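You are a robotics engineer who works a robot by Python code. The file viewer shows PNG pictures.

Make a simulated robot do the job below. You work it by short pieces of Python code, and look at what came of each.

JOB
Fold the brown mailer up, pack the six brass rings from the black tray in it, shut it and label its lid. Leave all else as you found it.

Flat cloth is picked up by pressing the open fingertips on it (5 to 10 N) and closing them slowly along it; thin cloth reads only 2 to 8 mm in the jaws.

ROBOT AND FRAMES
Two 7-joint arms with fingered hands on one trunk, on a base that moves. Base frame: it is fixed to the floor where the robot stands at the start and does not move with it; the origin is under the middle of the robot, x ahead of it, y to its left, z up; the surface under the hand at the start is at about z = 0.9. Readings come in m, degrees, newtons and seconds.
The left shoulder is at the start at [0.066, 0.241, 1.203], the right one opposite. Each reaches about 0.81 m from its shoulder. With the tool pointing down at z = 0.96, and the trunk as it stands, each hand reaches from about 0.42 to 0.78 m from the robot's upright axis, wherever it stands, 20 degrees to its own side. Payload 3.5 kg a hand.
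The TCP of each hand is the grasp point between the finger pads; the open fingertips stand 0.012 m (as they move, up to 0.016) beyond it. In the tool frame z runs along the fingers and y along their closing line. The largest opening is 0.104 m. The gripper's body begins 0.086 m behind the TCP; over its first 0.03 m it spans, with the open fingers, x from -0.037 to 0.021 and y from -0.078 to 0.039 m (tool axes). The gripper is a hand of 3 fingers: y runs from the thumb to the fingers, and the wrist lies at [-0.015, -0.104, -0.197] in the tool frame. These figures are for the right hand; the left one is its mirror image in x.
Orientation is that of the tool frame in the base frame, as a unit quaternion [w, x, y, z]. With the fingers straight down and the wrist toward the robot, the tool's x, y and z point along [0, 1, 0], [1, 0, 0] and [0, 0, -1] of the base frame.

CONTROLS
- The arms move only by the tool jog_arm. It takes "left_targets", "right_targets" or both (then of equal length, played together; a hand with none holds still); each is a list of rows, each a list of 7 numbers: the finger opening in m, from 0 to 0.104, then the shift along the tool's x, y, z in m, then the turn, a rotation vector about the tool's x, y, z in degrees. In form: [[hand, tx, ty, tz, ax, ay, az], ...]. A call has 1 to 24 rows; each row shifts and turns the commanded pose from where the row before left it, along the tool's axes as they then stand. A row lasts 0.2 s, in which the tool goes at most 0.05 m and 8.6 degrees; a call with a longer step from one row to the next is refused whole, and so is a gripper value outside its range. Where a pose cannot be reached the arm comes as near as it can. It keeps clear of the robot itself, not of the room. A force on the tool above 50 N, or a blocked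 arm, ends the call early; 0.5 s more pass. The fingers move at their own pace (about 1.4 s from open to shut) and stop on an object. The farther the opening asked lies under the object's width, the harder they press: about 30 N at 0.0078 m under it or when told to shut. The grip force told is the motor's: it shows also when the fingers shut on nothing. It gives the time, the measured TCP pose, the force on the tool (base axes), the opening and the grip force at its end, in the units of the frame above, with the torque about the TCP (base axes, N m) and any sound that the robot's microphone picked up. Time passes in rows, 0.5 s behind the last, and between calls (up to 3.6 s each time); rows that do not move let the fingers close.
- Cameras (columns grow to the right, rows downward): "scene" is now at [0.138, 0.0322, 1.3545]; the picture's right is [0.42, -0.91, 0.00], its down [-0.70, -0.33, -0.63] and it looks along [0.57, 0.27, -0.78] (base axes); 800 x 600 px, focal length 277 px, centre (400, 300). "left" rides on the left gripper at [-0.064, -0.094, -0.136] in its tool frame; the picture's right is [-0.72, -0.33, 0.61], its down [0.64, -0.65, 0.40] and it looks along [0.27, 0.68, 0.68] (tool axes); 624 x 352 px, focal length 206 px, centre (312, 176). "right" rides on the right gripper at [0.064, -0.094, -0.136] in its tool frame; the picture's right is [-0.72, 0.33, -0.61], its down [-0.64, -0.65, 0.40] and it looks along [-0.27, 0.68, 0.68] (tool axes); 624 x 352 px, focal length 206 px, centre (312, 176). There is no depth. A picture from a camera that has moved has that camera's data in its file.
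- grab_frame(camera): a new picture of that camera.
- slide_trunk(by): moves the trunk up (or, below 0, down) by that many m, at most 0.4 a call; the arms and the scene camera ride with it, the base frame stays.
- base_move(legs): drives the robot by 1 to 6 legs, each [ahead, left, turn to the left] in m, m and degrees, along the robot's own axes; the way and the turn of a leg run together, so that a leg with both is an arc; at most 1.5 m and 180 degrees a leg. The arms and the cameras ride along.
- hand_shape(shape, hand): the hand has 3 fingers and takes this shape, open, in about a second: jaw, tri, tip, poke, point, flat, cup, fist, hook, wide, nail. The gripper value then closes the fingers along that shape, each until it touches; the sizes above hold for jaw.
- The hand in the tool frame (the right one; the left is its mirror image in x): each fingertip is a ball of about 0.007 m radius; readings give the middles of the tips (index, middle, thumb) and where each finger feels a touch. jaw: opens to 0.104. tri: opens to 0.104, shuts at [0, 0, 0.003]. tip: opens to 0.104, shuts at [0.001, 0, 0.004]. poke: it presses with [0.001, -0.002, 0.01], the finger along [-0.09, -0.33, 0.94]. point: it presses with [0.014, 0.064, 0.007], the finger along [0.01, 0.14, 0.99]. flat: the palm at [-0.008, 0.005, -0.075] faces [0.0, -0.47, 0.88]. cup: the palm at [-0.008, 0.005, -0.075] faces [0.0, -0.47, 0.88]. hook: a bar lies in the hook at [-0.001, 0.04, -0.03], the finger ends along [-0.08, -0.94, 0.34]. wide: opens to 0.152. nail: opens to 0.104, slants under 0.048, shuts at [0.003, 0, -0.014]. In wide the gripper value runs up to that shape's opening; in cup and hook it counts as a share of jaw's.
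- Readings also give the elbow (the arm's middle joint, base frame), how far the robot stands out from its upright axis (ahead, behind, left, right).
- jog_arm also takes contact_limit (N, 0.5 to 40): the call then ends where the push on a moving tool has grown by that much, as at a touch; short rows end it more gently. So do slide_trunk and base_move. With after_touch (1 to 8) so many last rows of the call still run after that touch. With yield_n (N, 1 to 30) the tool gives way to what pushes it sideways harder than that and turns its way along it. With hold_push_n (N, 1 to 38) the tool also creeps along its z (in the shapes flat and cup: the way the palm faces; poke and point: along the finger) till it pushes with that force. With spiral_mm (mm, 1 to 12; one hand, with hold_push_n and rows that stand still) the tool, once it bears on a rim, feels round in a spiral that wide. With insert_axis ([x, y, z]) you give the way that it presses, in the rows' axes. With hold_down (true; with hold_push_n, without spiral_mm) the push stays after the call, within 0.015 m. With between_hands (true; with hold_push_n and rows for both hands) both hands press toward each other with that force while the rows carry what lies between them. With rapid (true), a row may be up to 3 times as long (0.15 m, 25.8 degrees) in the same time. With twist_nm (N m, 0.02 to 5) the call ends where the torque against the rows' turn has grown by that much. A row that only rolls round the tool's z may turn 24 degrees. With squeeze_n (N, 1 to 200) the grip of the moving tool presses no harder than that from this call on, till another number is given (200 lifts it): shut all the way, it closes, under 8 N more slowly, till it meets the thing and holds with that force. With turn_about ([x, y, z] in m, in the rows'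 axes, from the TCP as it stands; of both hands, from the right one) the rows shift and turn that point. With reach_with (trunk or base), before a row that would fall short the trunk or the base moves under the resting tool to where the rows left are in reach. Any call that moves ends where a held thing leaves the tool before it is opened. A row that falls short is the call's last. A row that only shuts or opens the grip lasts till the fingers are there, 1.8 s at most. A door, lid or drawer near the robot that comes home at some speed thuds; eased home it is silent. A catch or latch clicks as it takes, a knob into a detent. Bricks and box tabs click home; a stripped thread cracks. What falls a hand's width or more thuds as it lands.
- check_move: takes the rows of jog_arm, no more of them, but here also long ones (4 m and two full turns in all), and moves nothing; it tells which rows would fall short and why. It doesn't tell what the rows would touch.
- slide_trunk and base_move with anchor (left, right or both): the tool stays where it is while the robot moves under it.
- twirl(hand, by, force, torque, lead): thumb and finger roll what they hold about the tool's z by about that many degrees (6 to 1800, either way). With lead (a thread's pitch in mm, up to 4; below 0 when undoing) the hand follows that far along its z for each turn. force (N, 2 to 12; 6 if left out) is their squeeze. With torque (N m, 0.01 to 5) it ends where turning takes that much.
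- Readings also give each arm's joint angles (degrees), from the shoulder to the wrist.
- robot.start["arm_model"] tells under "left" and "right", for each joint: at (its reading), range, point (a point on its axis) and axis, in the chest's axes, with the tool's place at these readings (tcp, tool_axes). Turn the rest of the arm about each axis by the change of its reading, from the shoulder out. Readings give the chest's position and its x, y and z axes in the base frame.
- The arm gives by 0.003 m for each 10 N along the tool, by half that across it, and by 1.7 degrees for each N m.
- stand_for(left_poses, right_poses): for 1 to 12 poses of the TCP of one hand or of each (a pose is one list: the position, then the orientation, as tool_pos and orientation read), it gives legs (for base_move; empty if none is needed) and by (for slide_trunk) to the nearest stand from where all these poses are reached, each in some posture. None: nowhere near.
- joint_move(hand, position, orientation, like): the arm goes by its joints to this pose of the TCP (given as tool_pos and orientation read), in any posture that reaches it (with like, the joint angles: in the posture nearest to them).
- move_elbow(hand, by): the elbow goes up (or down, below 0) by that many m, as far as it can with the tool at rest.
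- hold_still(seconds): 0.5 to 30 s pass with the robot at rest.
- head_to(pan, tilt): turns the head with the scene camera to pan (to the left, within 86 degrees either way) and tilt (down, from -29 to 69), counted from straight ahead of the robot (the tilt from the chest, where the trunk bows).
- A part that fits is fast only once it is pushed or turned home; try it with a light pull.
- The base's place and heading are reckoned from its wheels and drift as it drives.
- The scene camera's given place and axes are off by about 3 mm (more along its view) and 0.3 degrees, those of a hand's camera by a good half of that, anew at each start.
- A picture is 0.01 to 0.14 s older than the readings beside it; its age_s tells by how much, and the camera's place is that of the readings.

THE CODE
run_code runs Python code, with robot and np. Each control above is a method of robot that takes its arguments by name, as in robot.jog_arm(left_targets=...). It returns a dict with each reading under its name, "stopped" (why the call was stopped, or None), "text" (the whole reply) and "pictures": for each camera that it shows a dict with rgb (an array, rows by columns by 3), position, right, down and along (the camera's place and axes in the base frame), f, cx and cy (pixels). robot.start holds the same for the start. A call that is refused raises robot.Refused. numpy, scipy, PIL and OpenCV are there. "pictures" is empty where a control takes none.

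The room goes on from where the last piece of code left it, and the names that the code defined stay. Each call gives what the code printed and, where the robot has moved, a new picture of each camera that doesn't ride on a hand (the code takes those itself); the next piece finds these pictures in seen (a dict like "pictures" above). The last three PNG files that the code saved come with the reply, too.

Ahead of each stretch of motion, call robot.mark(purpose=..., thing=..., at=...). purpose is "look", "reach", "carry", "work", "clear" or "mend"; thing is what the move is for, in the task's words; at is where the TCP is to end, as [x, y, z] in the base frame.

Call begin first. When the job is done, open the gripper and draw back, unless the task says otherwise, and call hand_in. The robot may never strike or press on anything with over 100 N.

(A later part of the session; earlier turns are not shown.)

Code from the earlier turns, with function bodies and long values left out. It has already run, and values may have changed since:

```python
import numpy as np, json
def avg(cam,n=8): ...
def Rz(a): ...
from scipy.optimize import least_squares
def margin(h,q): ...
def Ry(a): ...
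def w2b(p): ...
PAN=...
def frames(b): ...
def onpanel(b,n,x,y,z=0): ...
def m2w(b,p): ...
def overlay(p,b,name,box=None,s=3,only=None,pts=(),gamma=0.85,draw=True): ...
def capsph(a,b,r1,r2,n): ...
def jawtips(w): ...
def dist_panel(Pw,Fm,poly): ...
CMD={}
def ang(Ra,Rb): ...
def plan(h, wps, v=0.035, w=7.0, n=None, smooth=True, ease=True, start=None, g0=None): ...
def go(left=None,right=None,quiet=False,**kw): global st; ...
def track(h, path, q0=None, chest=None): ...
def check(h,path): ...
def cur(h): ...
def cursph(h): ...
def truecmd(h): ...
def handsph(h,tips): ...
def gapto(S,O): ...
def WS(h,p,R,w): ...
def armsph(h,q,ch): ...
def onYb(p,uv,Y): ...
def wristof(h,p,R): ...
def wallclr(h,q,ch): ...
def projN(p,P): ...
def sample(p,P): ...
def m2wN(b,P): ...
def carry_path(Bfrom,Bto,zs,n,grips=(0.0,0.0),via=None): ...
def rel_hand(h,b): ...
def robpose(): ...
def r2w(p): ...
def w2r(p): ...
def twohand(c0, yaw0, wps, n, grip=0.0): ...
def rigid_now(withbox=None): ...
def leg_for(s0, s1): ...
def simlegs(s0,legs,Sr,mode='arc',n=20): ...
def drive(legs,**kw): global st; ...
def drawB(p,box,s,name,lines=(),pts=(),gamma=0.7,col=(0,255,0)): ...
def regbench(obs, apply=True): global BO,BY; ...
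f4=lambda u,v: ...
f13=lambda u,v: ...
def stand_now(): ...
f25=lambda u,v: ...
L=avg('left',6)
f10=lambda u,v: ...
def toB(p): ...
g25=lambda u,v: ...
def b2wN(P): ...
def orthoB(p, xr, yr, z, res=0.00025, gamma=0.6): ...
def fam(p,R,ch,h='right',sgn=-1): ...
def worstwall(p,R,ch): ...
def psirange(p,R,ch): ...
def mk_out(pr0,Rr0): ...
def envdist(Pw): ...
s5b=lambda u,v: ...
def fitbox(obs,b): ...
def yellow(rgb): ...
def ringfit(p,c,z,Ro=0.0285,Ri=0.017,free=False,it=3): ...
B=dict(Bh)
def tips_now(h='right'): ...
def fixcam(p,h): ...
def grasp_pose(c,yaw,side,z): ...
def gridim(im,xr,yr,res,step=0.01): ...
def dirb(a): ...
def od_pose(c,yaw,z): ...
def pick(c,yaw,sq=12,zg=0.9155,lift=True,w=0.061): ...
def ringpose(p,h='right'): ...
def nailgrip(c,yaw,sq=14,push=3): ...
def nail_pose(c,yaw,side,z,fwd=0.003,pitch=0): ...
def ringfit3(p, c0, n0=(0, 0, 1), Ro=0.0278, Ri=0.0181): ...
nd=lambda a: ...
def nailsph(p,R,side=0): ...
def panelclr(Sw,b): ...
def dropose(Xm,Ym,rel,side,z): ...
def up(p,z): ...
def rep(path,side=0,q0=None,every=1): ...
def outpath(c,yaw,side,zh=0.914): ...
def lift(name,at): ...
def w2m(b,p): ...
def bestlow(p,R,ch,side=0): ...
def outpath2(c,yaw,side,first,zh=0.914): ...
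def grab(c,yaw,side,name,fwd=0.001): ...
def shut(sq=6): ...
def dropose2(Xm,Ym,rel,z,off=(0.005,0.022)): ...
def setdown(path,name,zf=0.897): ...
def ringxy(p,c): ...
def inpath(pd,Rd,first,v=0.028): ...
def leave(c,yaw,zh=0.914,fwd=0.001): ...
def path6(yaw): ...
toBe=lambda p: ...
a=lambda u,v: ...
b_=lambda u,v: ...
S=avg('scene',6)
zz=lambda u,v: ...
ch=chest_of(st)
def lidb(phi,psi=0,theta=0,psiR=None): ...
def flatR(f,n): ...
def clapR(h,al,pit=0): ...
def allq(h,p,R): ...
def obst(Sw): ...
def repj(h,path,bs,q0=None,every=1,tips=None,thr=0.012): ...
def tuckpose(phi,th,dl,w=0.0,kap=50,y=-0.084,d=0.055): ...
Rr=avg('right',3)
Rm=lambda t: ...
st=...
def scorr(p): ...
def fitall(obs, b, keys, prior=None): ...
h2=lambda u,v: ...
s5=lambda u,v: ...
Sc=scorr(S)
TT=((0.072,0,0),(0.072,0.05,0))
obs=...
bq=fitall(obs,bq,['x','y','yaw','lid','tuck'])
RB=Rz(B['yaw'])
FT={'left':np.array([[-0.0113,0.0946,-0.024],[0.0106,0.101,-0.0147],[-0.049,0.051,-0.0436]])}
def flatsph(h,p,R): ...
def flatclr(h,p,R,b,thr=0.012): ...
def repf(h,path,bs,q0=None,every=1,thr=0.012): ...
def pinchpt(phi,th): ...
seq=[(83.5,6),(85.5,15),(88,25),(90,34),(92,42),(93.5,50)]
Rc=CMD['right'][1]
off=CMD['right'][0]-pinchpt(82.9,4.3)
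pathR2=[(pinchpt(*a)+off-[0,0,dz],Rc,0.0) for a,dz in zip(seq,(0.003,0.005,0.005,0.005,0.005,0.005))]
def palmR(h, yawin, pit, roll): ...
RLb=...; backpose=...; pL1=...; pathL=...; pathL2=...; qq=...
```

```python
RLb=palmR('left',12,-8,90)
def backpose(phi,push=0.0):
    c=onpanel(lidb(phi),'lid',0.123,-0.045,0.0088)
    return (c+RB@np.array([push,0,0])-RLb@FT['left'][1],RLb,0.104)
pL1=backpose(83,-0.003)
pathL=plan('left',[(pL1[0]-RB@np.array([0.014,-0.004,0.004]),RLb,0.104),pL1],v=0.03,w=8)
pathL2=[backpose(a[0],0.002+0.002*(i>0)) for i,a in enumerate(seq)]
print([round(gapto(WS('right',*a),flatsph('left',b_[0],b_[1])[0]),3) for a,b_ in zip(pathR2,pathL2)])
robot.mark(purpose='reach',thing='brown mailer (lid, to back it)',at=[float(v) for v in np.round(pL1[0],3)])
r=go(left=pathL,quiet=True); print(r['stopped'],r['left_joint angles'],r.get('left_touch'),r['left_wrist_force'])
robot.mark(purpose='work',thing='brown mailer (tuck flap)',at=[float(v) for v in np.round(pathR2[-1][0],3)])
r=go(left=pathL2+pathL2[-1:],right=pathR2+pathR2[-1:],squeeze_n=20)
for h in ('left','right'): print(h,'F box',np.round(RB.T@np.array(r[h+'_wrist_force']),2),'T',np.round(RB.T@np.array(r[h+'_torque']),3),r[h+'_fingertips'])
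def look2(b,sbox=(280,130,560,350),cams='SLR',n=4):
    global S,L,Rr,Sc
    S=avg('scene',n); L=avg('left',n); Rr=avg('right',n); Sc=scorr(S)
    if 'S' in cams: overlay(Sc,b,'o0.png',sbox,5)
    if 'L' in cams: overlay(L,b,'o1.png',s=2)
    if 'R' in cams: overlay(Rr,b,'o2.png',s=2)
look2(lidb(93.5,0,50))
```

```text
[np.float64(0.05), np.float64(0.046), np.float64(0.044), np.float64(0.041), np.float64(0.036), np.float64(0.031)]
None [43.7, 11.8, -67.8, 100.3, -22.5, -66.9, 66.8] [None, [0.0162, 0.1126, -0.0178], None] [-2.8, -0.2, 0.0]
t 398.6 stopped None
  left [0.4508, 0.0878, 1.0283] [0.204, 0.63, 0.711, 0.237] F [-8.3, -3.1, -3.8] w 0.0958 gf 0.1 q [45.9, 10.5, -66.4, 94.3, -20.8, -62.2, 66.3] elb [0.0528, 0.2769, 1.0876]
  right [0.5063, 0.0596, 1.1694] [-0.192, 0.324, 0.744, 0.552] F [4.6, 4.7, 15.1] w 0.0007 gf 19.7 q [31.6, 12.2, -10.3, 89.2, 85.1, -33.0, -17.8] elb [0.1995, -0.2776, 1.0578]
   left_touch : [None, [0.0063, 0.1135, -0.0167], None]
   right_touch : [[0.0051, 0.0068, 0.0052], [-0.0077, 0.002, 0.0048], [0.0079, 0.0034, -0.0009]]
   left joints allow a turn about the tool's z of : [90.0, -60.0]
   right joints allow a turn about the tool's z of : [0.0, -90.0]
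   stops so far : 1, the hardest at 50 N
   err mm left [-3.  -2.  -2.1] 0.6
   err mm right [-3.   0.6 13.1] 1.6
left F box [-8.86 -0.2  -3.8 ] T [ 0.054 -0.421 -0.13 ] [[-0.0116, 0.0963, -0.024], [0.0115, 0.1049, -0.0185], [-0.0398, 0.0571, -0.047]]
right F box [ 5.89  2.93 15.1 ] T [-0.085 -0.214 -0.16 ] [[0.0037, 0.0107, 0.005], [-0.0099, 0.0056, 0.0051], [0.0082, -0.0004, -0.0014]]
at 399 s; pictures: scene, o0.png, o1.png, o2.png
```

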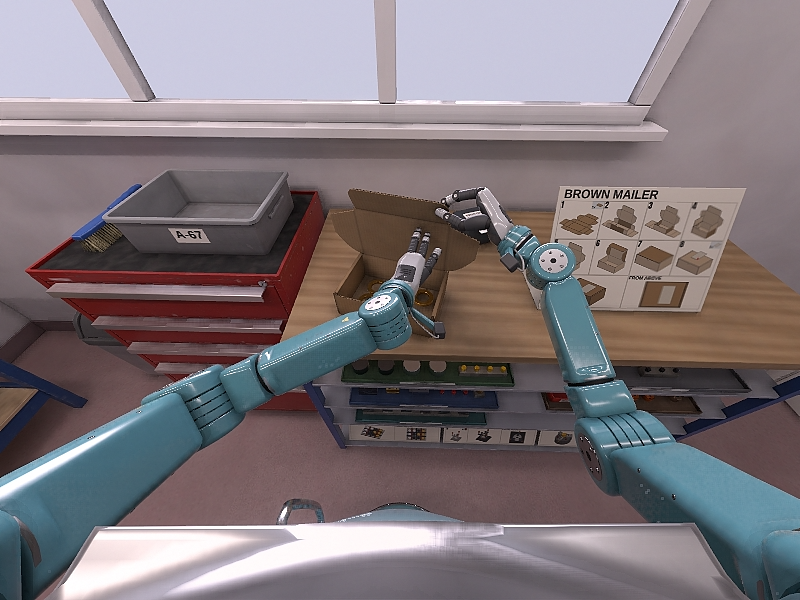

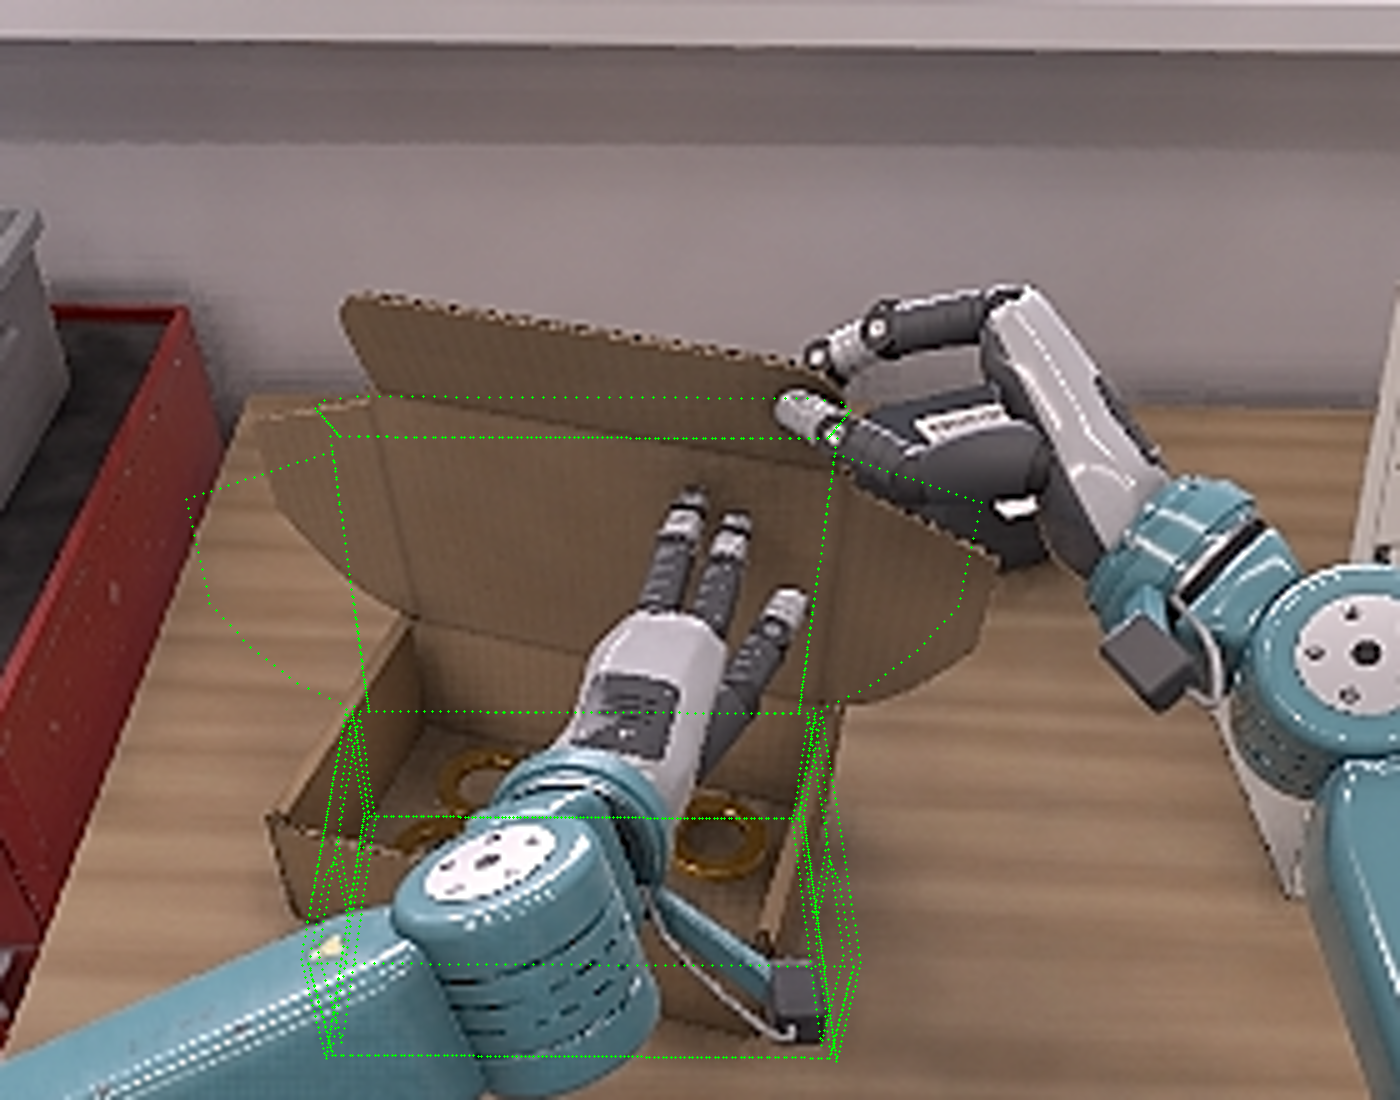

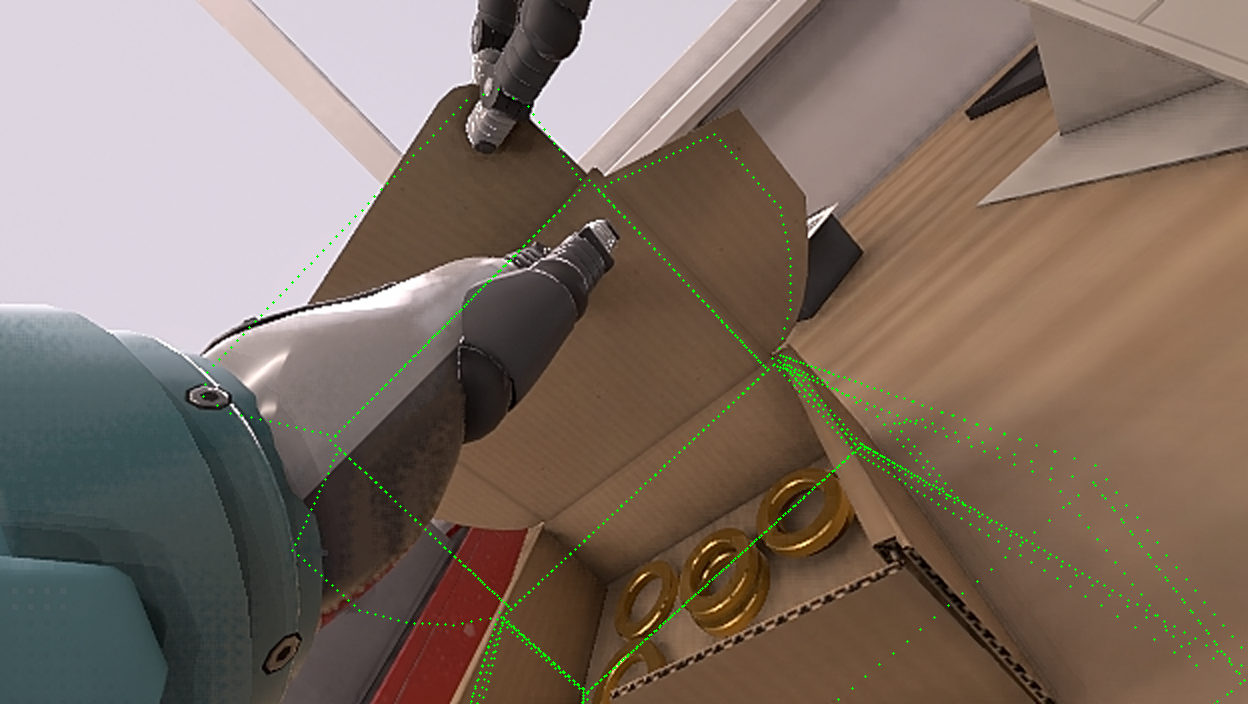

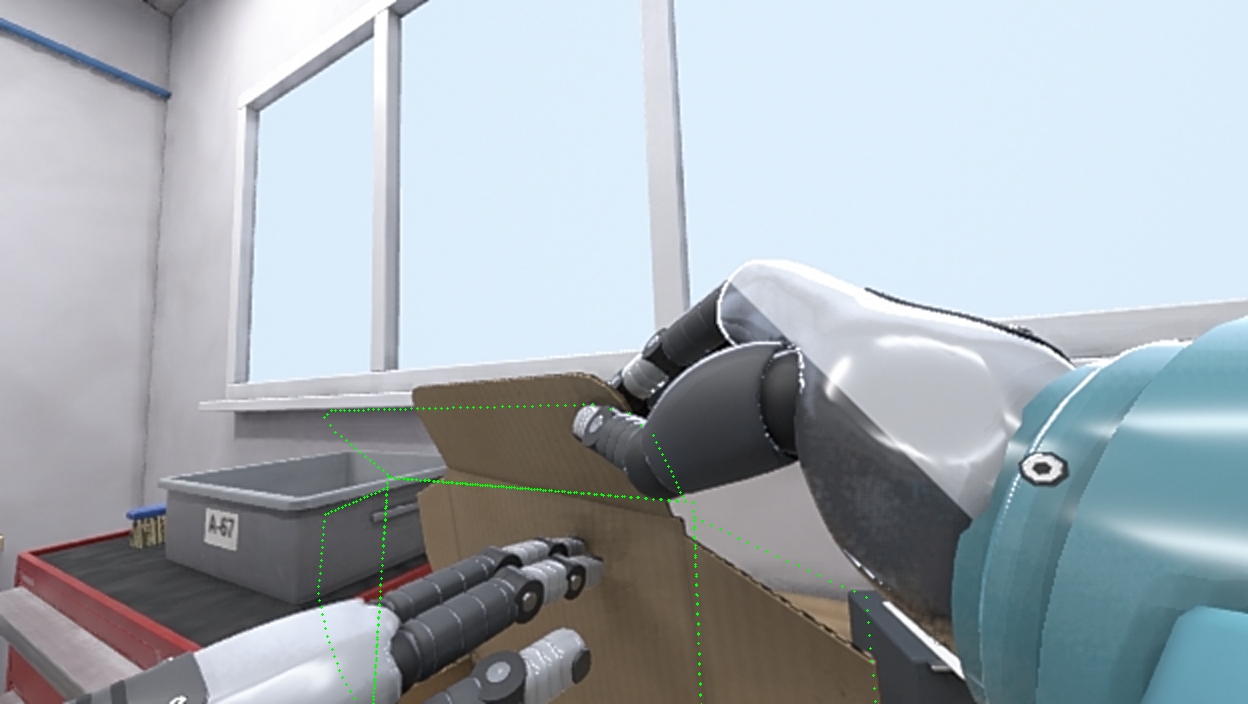

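```python
CR=((0.153,0,0),(0.153,0.05,0))
obs=[(Sc,s5(270,818),'m',(-0.0794,0.1229,0.081)),(Sc,s5(292,912),'m',(-0.0794,0.1229,0)),(Sc,s5(765,1040),'m',(-0.0794,-0.1229,0)),(Sc,s5(415,617),'lid',(0,0.11,0)),(Sc,s5(252,415),'wL',(0.069,-0.122,0)),(Sc,s5(997,565),'wR',(0.069,0.122,0)),
 (Sc,s5(400,298),'tuck',TT),(Sc,s5(700,347),'tuck',TT),(Sc,s5(500,415),'lid',CR),(Sc,s5(800,463),'lid',CR),
 (L,h2(607,582),'m',(0.0766,0.113,0.0028)),(L,h2(598,168),'lid',(0.153,-0.11,0)),(L,h2(738,109),'wR',(0.069,0.122,0)),(L,h2(806,195),'wR',(0.069,0.066,0)),(L,h2(543,525),'lid',(0,0.11,0)),(L,h2(380,188),'tuck',TT),
 (Rr,h2(480,378),'tuck',TT),(Rr,h2(682,518),'lid',(0.153,-0.11,0)),(Rr,h2(445,478),'lid',(0.153,0.11,0))]
B0=dict(B)
bq=fitall(obs,dict(lidb(88,0,30),yaw=B['yaw']-20),['x','y','yaw','lid','tuck'])
print(np.round(w2m(B0,m2w(bq,[0,0,0])),4),bq['yaw']-B0['yaw'], np.round(w2b(m2w(bq,[0,0,0])),3))
Fq=frames(bq)
for h in ('left','right'):
    p,R=cur(h)
    for t in st[h+'_touch']:
        if t: print(h,np.round((np.linalg.inv(Fq['tuck' if h=='right' else 'lid'])@[*(p+R@np.array(t)),1])[:3],4))
    F=-np.array(st[h+'_wrist_force']); Tq=-np.array(st[h+'_torque'])
    for n in ('tuck','lid'):
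        ax=-Fq[n][:3,1]; print(h,n,'closing torque',round(float(ax@(np.cross(p-Fq[n][:3,3],F)+Tq)),3))
overlay(Sc,bq,'o0.png',(280,130,560,350),5); overlay(L,bq,'o1.png',s=2)
```

```text
res [-0.3 -1.2  0.6  1.5 -1.1 -0.8  0.7  0.3 -1.   1.5  0.1 -2.1 -0.2 -0.9
  0.   0.4  1.2  2.7 -2.   0.4 -0.2 -0.6 -0.7 -0.1  2.3 -0.6 -1.   1.4
  0.5  2.1  0.5 -3.9]
shift [41.  24.2] dyaw 3.27 phi 79.9 {'tuck': 15.1}
[0.0468 0.0087 0.    ] -16.725220874266697 [ 0.152 -0.282  0.9  ]
left [ 0.133  -0.0475  0.001 ]
left tuck closing torque 0.164
left lid closing torque -1.207
right [ 0.0517 -0.0827  0.0002]
right [ 0.0389 -0.0877  0.    ]
right [ 0.0551 -0.0882  0.0042]
right tuck closing torque 0.326
right lid closing torque 1.454
at 399 s; pictures: o0.png, o1.png
```

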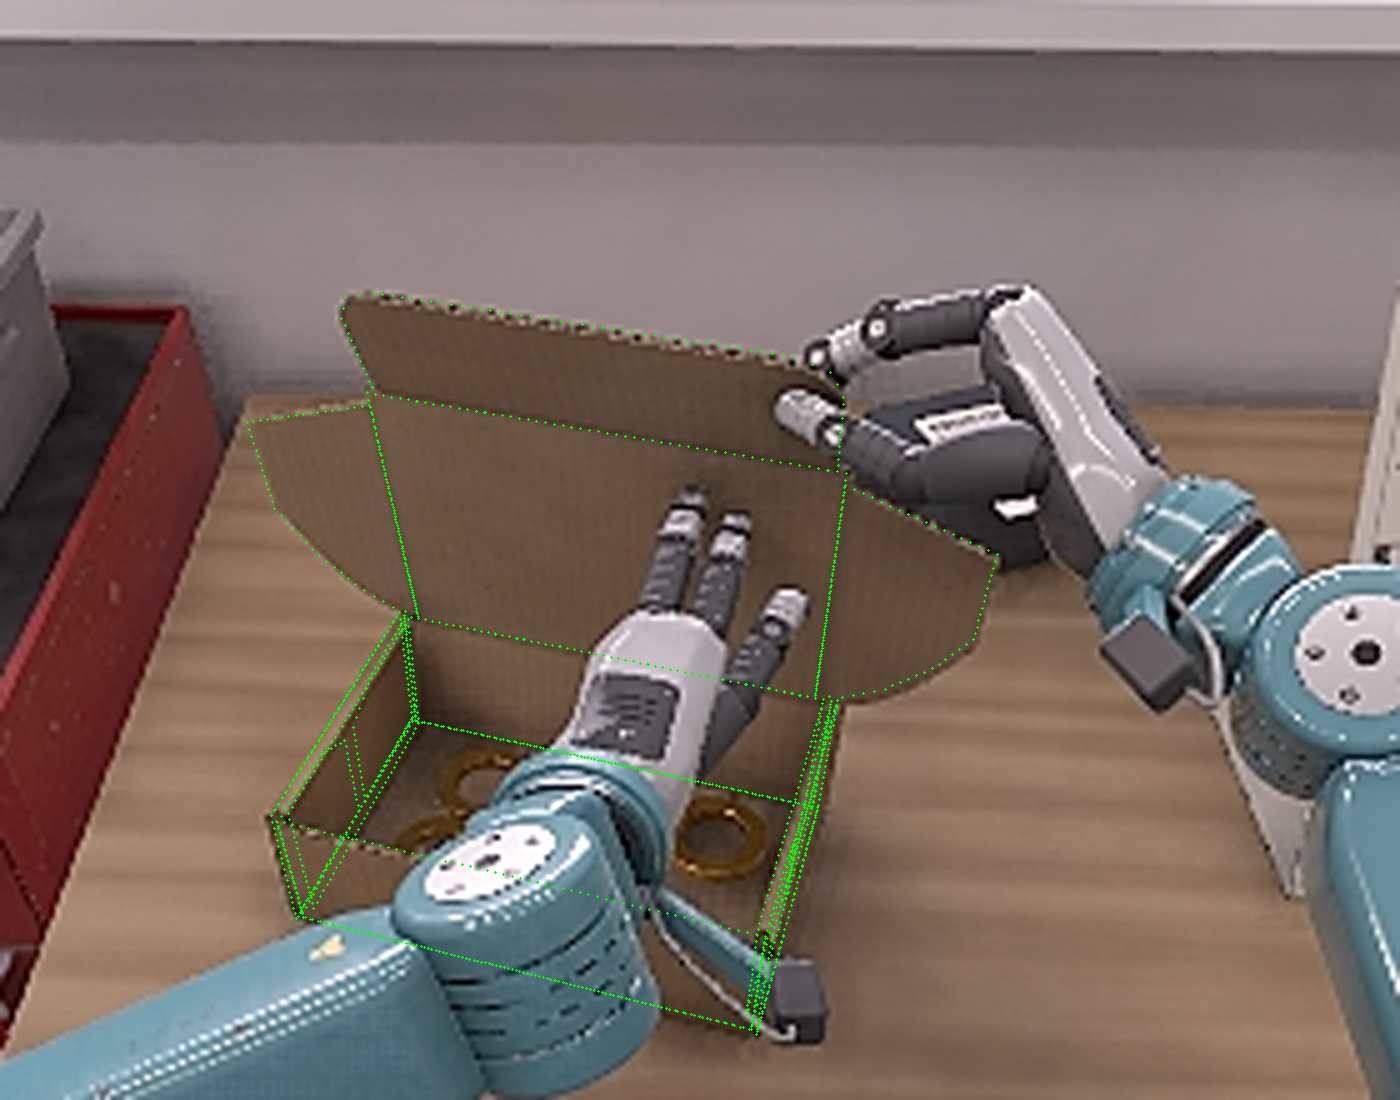

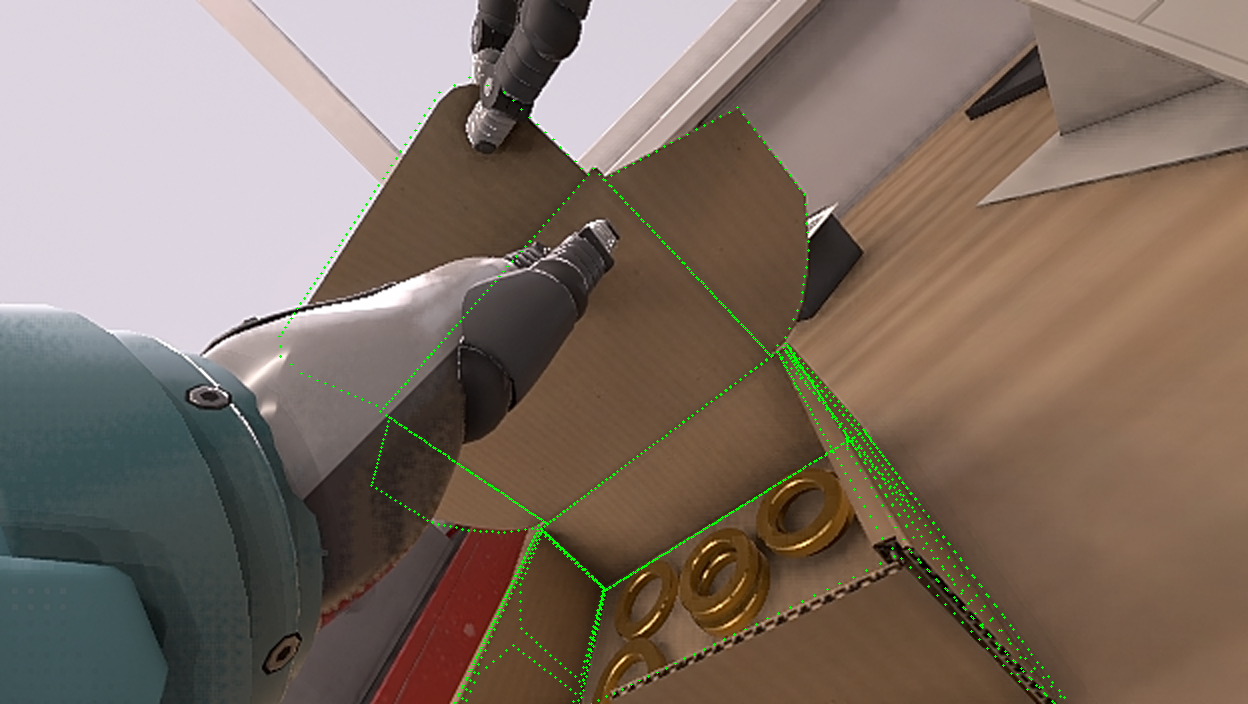

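```python
B.update(x=bq['x'],y=bq['y'],yaw=bq['yaw']); RB=Rz(B['yaw'])
print(np.round(np.linalg.inv(Fq['tuck'])@[*cur('right')[0],1],4),np.round(np.linalg.inv(Fq['tuck'])@[*CMD['right'][0],1],4))
print(np.round(w2m(B,CMD['left'][0]+CMD['left'][1]@FT['left'][1]),4))
Rc=CMD['right'][1]
def pinchpt(phi,th): return onpanel(lidb(phi,0,th),'tuck',0.0465,-0.088,0.004)
RLb=palmR('left',-3,-13,92); print(ang(RLb,CMD['left'][1]))
def backpose(phi,push=0.0,y=-0.078,s=0.121):
    c=onpanel(lidb(phi),'lid',s,y,0.0125)
    return (c+RB@np.array([push,0,0])-RLb@FT['left'][1],RLb,0.104)
pl0,Rl0=CMD['left']
pathL=[(pl0+RB@np.array([-0.007,0,0]),Rl0,0.104),(pl0+RB@np.array([-0.014,-0.003,-0.001]),Rl0,0.104)]
pathL+=plan('left',[backpose(80,-0.008),backpose(80,0.003)],n=4,start=pathL[-1][:2])
qq=repf('left',pathL,bq)
print([round(gapto(cursph('right'),flatsph('left',b_[0],b_[1])[0]),3) for b_ in pathL])
seq=[(80.5,22),(81,30),(82,38),(83,46),(84,54)]
pathR2=[(pinchpt(*a)-[0,0,0.006],RB@Ry(-dp)@RB.T@Rc,0.0) for a,dp in zip(seq,(0,0,1,4,8))]
pathL2=[backpose(a[0],0.004) for a in seq]
print([np.round(w2m(B,x[0]),3).tolist() for x in [CMD['right']]+pathR2])
print([round(gapto(WS('right',*a),flatsph('left',b_[0],b_[1])[0]),3) for a,b_ in zip(pathR2,pathL2)]); check('left',pathL+pathL2); check('right',pathR2)
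```

```text
[ 0.0467 -0.0902  0.0045  1.    ] [ 0.0336 -0.0909  0.0074  1.    ]
[ 0.0496 -0.0412  0.2018]
5.541992583616069
0 [ 0.043 -0.041  0.202] [45, 11, -65, 96, -20, -63, 65] 33 ['fing-lid:6'] bench 0.211
1 [ 0.036 -0.044  0.201] [44, 11, -66, 97, -21, -64, 65] 34 [] bench 0.212
2 [ 0.034 -0.057  0.198] [44, 10, -67, 96, -24, -64, 67] 32 [] bench 0.206
3 [ 0.036 -0.073  0.195] [44, 8, -69, 93, -29, -62, 70] 30 [] bench 0.195
4 [ 0.042 -0.078  0.195] [44, 7, -69, 90, -31, -60, 71] 29 ['fing-lid:8'] bench 0.187
5 [ 0.049 -0.078  0.195] [44, 6, -69, 88, -31, -59, 71] 28 ['fing-lid:1', 'fing-wR:12'] bench 0.184
[np.float64(0.05), np.float64(0.05), np.float64(0.048), np.float64(0.049), np.float64(0.049), np.float64(0.05)]
[[0.032, -0.091, 0.256], [0.027, -0.088, 0.261], [0.023, -0.088, 0.257], [0.022, -0.088, 0.253], [0.022, -0.088, 0.249], [0.021, -0.088, 0.244]]
[np.float64(0.035), np.float64(0.031), np.float64(0.026), np.float64(0.021), np.float64(0.014)]
check left every row is in reach
left fingertips at the last pose, as now bent (base frame): [[0.529, 0.051, 1.101], [0.537, 0.074, 1.103], [0.488, 0.018, 1.092]]
check right every row is in reach
right fingertips at the last pose, as now bent (base frame): [[0.502, 0.069, 1.154], [0.51, 0.064, 1.143], [0.49, 0.062, 1.15]]
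at 399 s; pictures: scene
```

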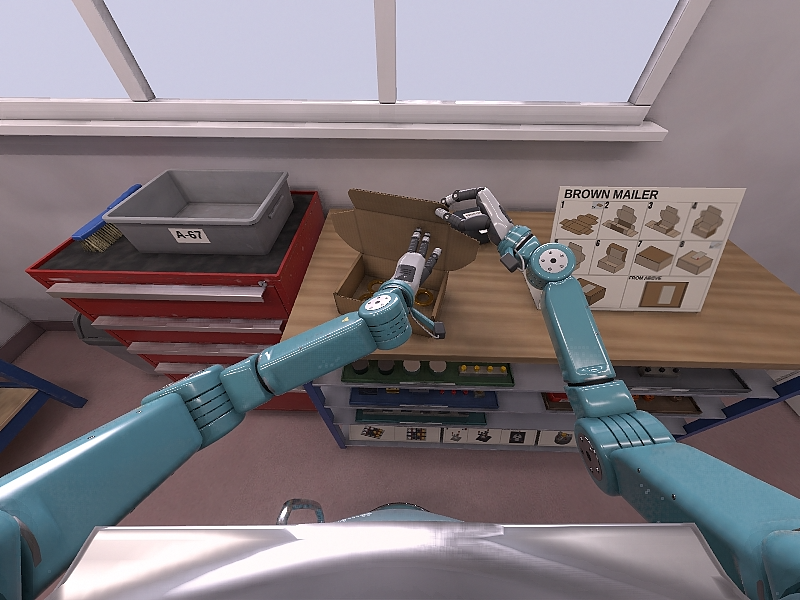

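```python
pathR2=[(pinchpt(*a)+RB@np.array([-0.002,-0.002,-0.009]),RB@Ry(-dp)@RB.T@Rc,0.0) for a,dp in zip(seq,(0,0,1,4,8))]
robot.mark(purpose='mend',thing='brown mailer (lid, to back it)',at=[float(v) for v in np.round(pathL[-1][0],3)])
r=go(left=pathL,quiet=True); print(r['stopped'],r.get('left_touch'),np.round(RB.T@np.array(r['left_wrist_force']),1),np.round(RB.T@np.array(r['right_wrist_force']),1))
robot.mark(purpose='work',thing='brown mailer (tuck flap)',at=[float(v) for v in np.round(pathR2[-1][0],3)])
r=go(left=pathL2[:3]+pathL2[2:3]*2,right=pathR2[:3]+pathR2[2:3]*2,squeeze_n=24)
def torques(b):
    Fq=frames(b)
    for h in ('left','right'):
        p,R=cur(h); F=-np.array(st.get(h+'_mean force',st[h+'_wrist_force'])); Tq=-np.array(st[h+'_torque'])
        print(h,'pushes',np.round(RB.T@F,1),{n:round(float(-Fq[n][:3,1]@(np.cross(p-Fq[n][:3,3],F)+Tq)),3) for n in ('tuck','lid')})
torques(lidb(82,0,38))
look2(lidb(82,0,38))
```

```text
None [None, [0.0088, 0.1166, -0.0202], None] [-5.8  1.2  0.4] [ 3.5  2.8 11.3]
t 401.9 stopped None
  left [0.4636, 0.0579, 1.02] [0.237, 0.622, 0.692, 0.28] F [-11.2, 2.3, 1.0] w 0.0958 gf 0.2 q [44.2, 5.4, -69.3, 87.0, -33.6, -58.3, 73.7] elb [0.0552, 0.247, 1.0821]
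  right [0.4973, 0.0581, 1.1604] [-0.183, 0.32, 0.746, 0.555] F [7.8, 1.7, 9.9] w 0.0 gf 23.8 q [29.2, 12.0, -10.1, 91.0, 85.8, -32.3, -20.3] elb [0.1901, -0.2816, 1.052]
   left_mean force : [-11.17, 1.72, 0.93]
   left_touch : [None, [0.0069, 0.1131, -0.0185], None]
   right_mean force : [6.29, 2.41, 11.8]
   right_touch : [[0.0073, 0.0058, 0.0049], [-0.0115, 0.0051, 0.0072], [0.0066, 0.0025, 0.0]]
   left joints allow a turn about the tool's z of : [100.0, -40.0]
   right joints allow a turn about the tool's z of : [0.0, -100.0]
   stops so far : 1, the hardest at 50 N
   err mm left [-2.5 -0.2  1.2] 2.1
   err mm right [-0.3 -1.3 10. ] 1.8
left pushes [11.1 -2.2 -0.9] {'tuck': 0.204, 'lid': -1.455}
right pushes [ -6.4  -2.1 -11.8] {'tuck': 0.338, 'lid': 1.557}
at 402 s; pictures: scene, o0.png, o1.png, o2.png
```

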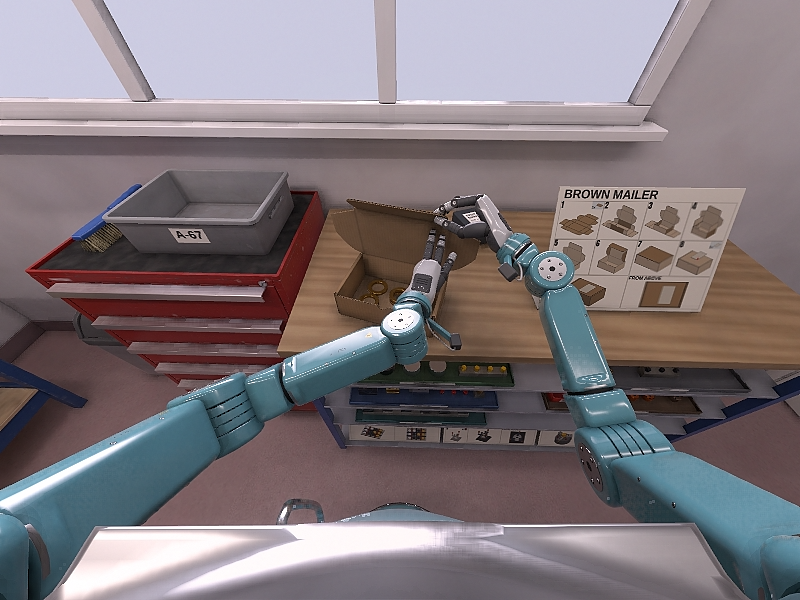

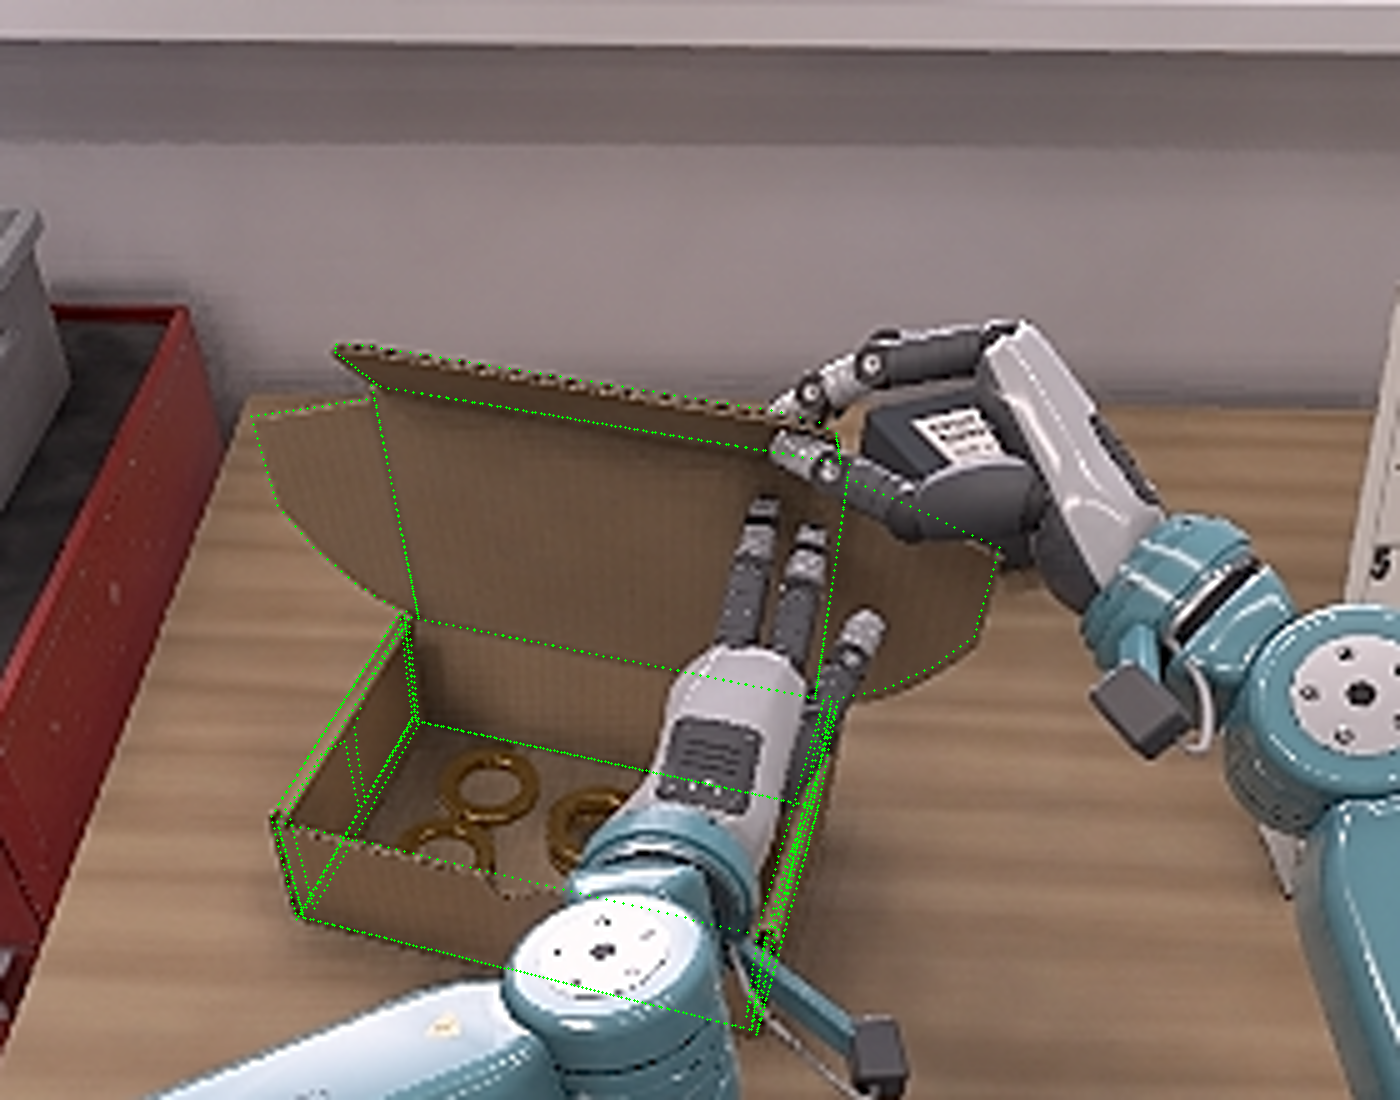

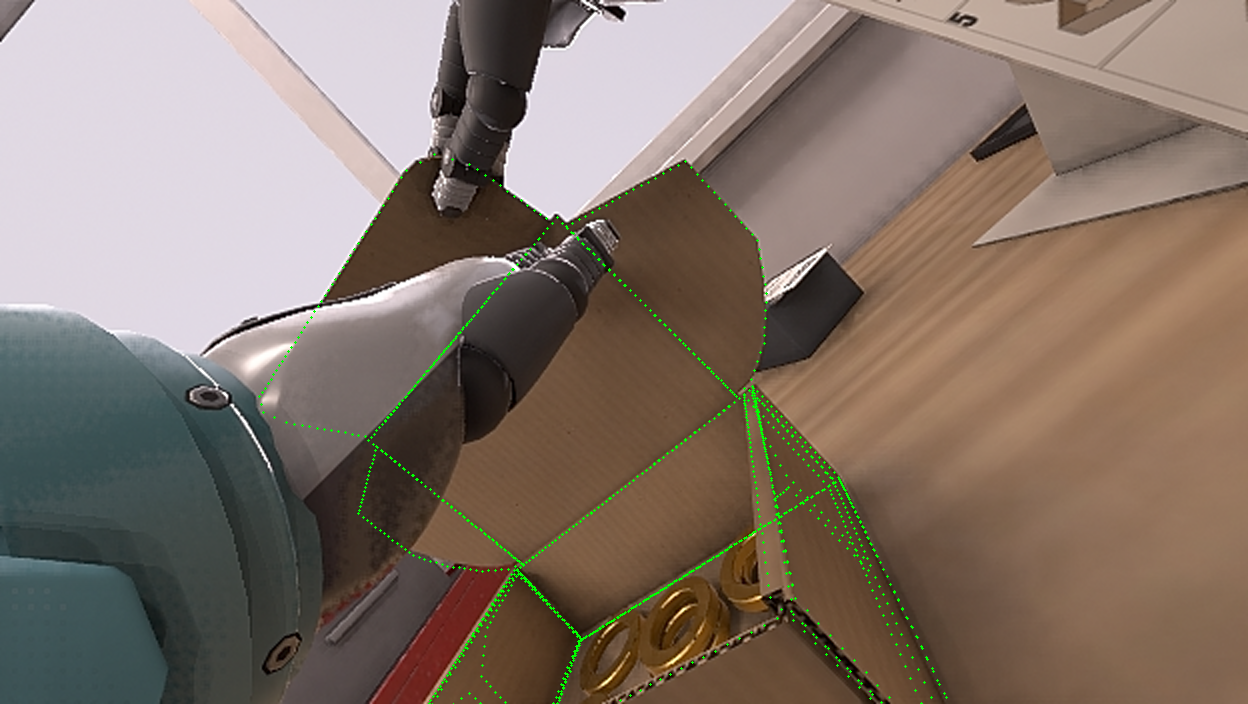

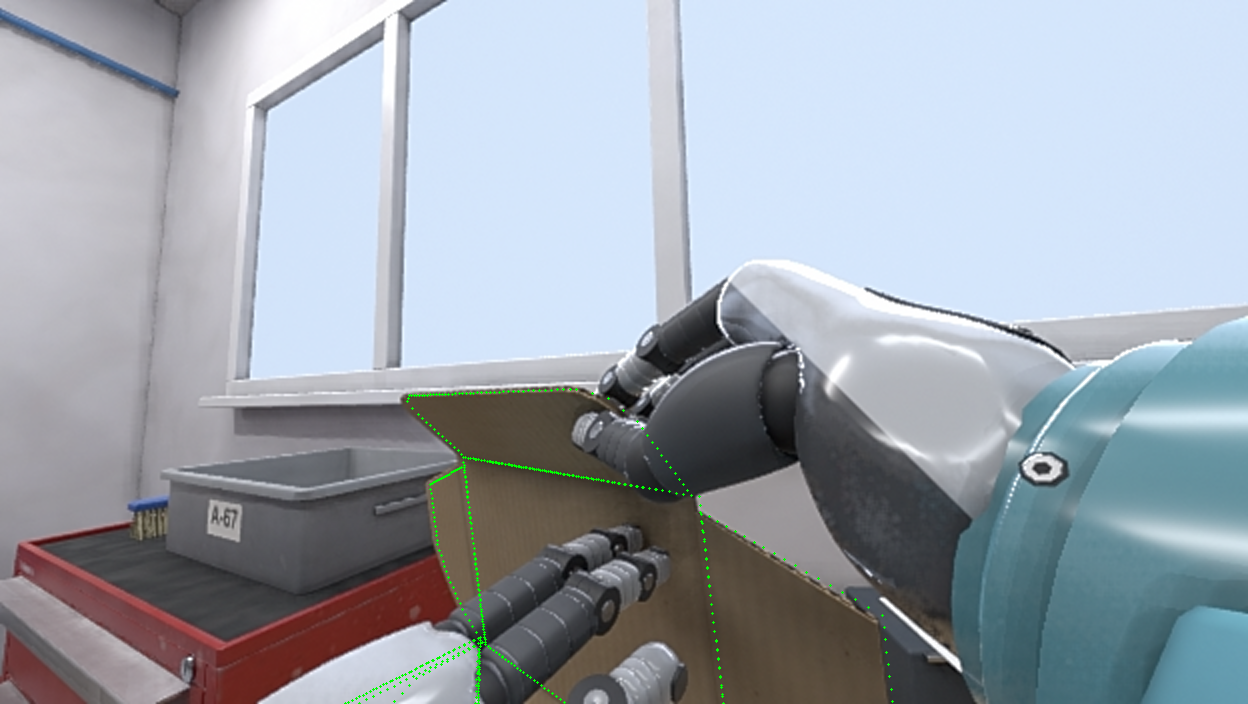

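```python
seq2=[(83,46,4),(84,54,8),(86,62,12),(88,71,17),(90,80,22),(92,89,27),(93,98,32)]
pathR3=[(pinchpt(a[0],a[1])+RB@np.array([-0.002*(i<2),-0.002,-0.009+0.0005*i]),RB@Ry(-a[2])@RB.T@Rc,0.0) for i,a in enumerate(seq2)]
def tipL(c,R): return (m2w(B,c)-R@FT['left'][1],R,0.104)
RLw=palmR('left',0,-3,85)
pathL3=[backpose(83,0.004),backpose(84,0.004)]+plan('left',[tipL((0.035,-0.055,0.172),RLb),tipL((-0.005,0.03,0.145),RLw)],n=5,start=backpose(84,0.004)[:2])
print([round(gapto(WS('right',*a),flatsph('left',b_[0],b_[1])[0]),3) for a,b_ in zip(pathR3,pathL3)])
print([round(gapto(WS('right',a[0]+[0,0,0.008],a[1],0),flatsph('left',b_[0],b_[1])[0]),3) for a,b_ in zip(pathR3,pathL3)])
repf('left',pathL3,[lidb(a[0],0,a[1]) for a in seq2]); repj('right',pathR3,[lidb(a[0],0,a[1]) for a in seq2],thr=0.008)
check('left',pathL3); check('right',pathR3)
```

```text
[np.float64(0.018), np.float64(0.012), np.float64(0.022), np.float64(0.04), np.float64(0.064), np.float64(0.096), np.float64(0.111)]
[np.float64(0.026), np.float64(0.02), np.float64(0.03), np.float64(0.047), np.float64(0.069), np.float64(0.1), np.float64(0.114)]
0 [ 0.057 -0.078  0.197] [45, 5, -69, 86, -30, -58, 71] 28 ['fing-lid:-0', 'fing-wR:11'] bench 0.183
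1 [ 0.059 -0.078  0.198] [45, 5, -68, 86, -30, -58, 71] 27 ['fing-lid:-0', 'fing-wR:11'] bench 0.182
2 [ 0.048 -0.068  0.183] [43, 7, -69, 88, -32, -57, 72] 30 [] bench 0.172
3 [ 0.03  -0.046  0.168] [40, 12, -67, 93, -31, -56, 72] 35 [] bench 0.169
4 [ 0.016 -0.018  0.156] [39, 19, -66, 99, -24, -54, 70] 42 [] bench 0.175
5 [0.001 0.014 0.148] [41, 27, -67, 105, -15, -53, 71] 39 [] bench 0.183
6 [-0.005  0.03   0.145] [41, 31, -67, 107, -11, -51, 71] 37 [] bench 0.186
0 [ 0.02  -0.09   0.246] [29, 11, -9, 89, 89, -33, -27] 33 ['fing-tuck:-9']
1 [ 0.019 -0.09   0.242] [28, 9, -7, 87, 94, -35, -37] 31 ['fing-tuck:-9']
2 [ 0.025 -0.09   0.238] [29, 7, -5, 84, 98, -38, -47] 29 ['fing-tuck:-9']
3 [ 0.029 -0.09   0.234] [29, 5, -3, 80, 103, -42, -58] 27 ['fing-tuck:-9']
4 [ 0.033 -0.09   0.229] [31, 3, 0, 76, 106, -46, -68] 26 ['fing-tuck:-9']
5 [ 0.038 -0.09   0.223] [32, 2, 3, 71, 109, -50, -78] 24 ['fing-tuck:-9']
6 [ 0.042 -0.09   0.217] [34, 0, 5, 66, 111, -55, -87] 23 ['fing-tuck:-8']
(0.108, 'bench') 23
check left every row is in reach
left fingertips at the last pose, as now bent (base frame): [[0.46, 0.157, 1.053], [0.47, 0.179, 1.052], [0.416, 0.126, 1.055]]
check right every row is in reach
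right fingertips at the last pose, as now bent (base frame): [[0.514, 0.068, 1.127], [0.535, 0.064, 1.123], [0.511, 0.061, 1.116]]
at 402 s; pictures: scene
```

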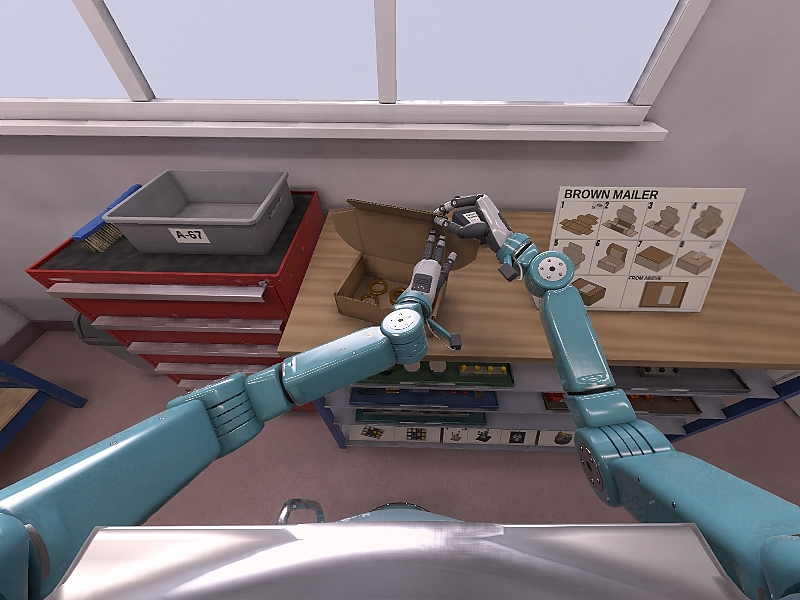

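```python
robot.mark(purpose='work',thing='brown mailer (tuck flap)',at=[float(v) for v in np.round(pathR3[-1][0],3)])
r=go(left=pathL3+pathL3[-1:]*2,right=pathR3+pathR3[-1:]*2)
bq=lidb(93,0,98); torques(bq)
look2(bq)
```

```text
t 404.9 stopped None
  left [0.3891, 0.1596, 0.982] [0.216, 0.658, 0.702, 0.164] F [0.1, 0.2, 0.7] w 0.0958 gf 0.1 q [41.4, 31.1, -66.9, 106.5, -11.5, -51.1, 71.2] elb [-0.0162, 0.361, 1.0946]
  right [0.5163, 0.0595, 1.1267] [0.015, 0.158, 0.76, 0.63] F [-0.2, -2.1, 9.6] w 0.001 gf 24.3 q [33.8, 2.7, 1.3, 66.8, 116.9, -53.2, -88.6] elb [0.1986, -0.2308, 1.0585]
   left_mean force : [-0.01, 0.16, -0.21]
   right_mean force : [-0.82, -1.95, 9.02]
   right_touch : [[0.0077, 0.001, 0.0041], [-0.006, 0.006, 0.0068], [0.0076, -0.0029, 0.0014]]
   left joints allow a turn about the tool's z of : [330.0, -100.0]
   right joints allow a turn about the tool's z of : [30.0, -100.0]
   stops so far : 1, the hardest at 50 N
   err mm left [0.  0.6 0.6] 0.1
   err mm right [-2.8 -0.9  9.5] 1.7
left pushes [ 0.  -0.2  0.2] {'tuck': -0.055, 'lid': -0.054}
right pushes [ 0.9  1.9 -9. ] {'tuck': 0.249, 'lid': 0.039}
at 405 s; pictures: scene, o0.png, o1.png, o2.png
```

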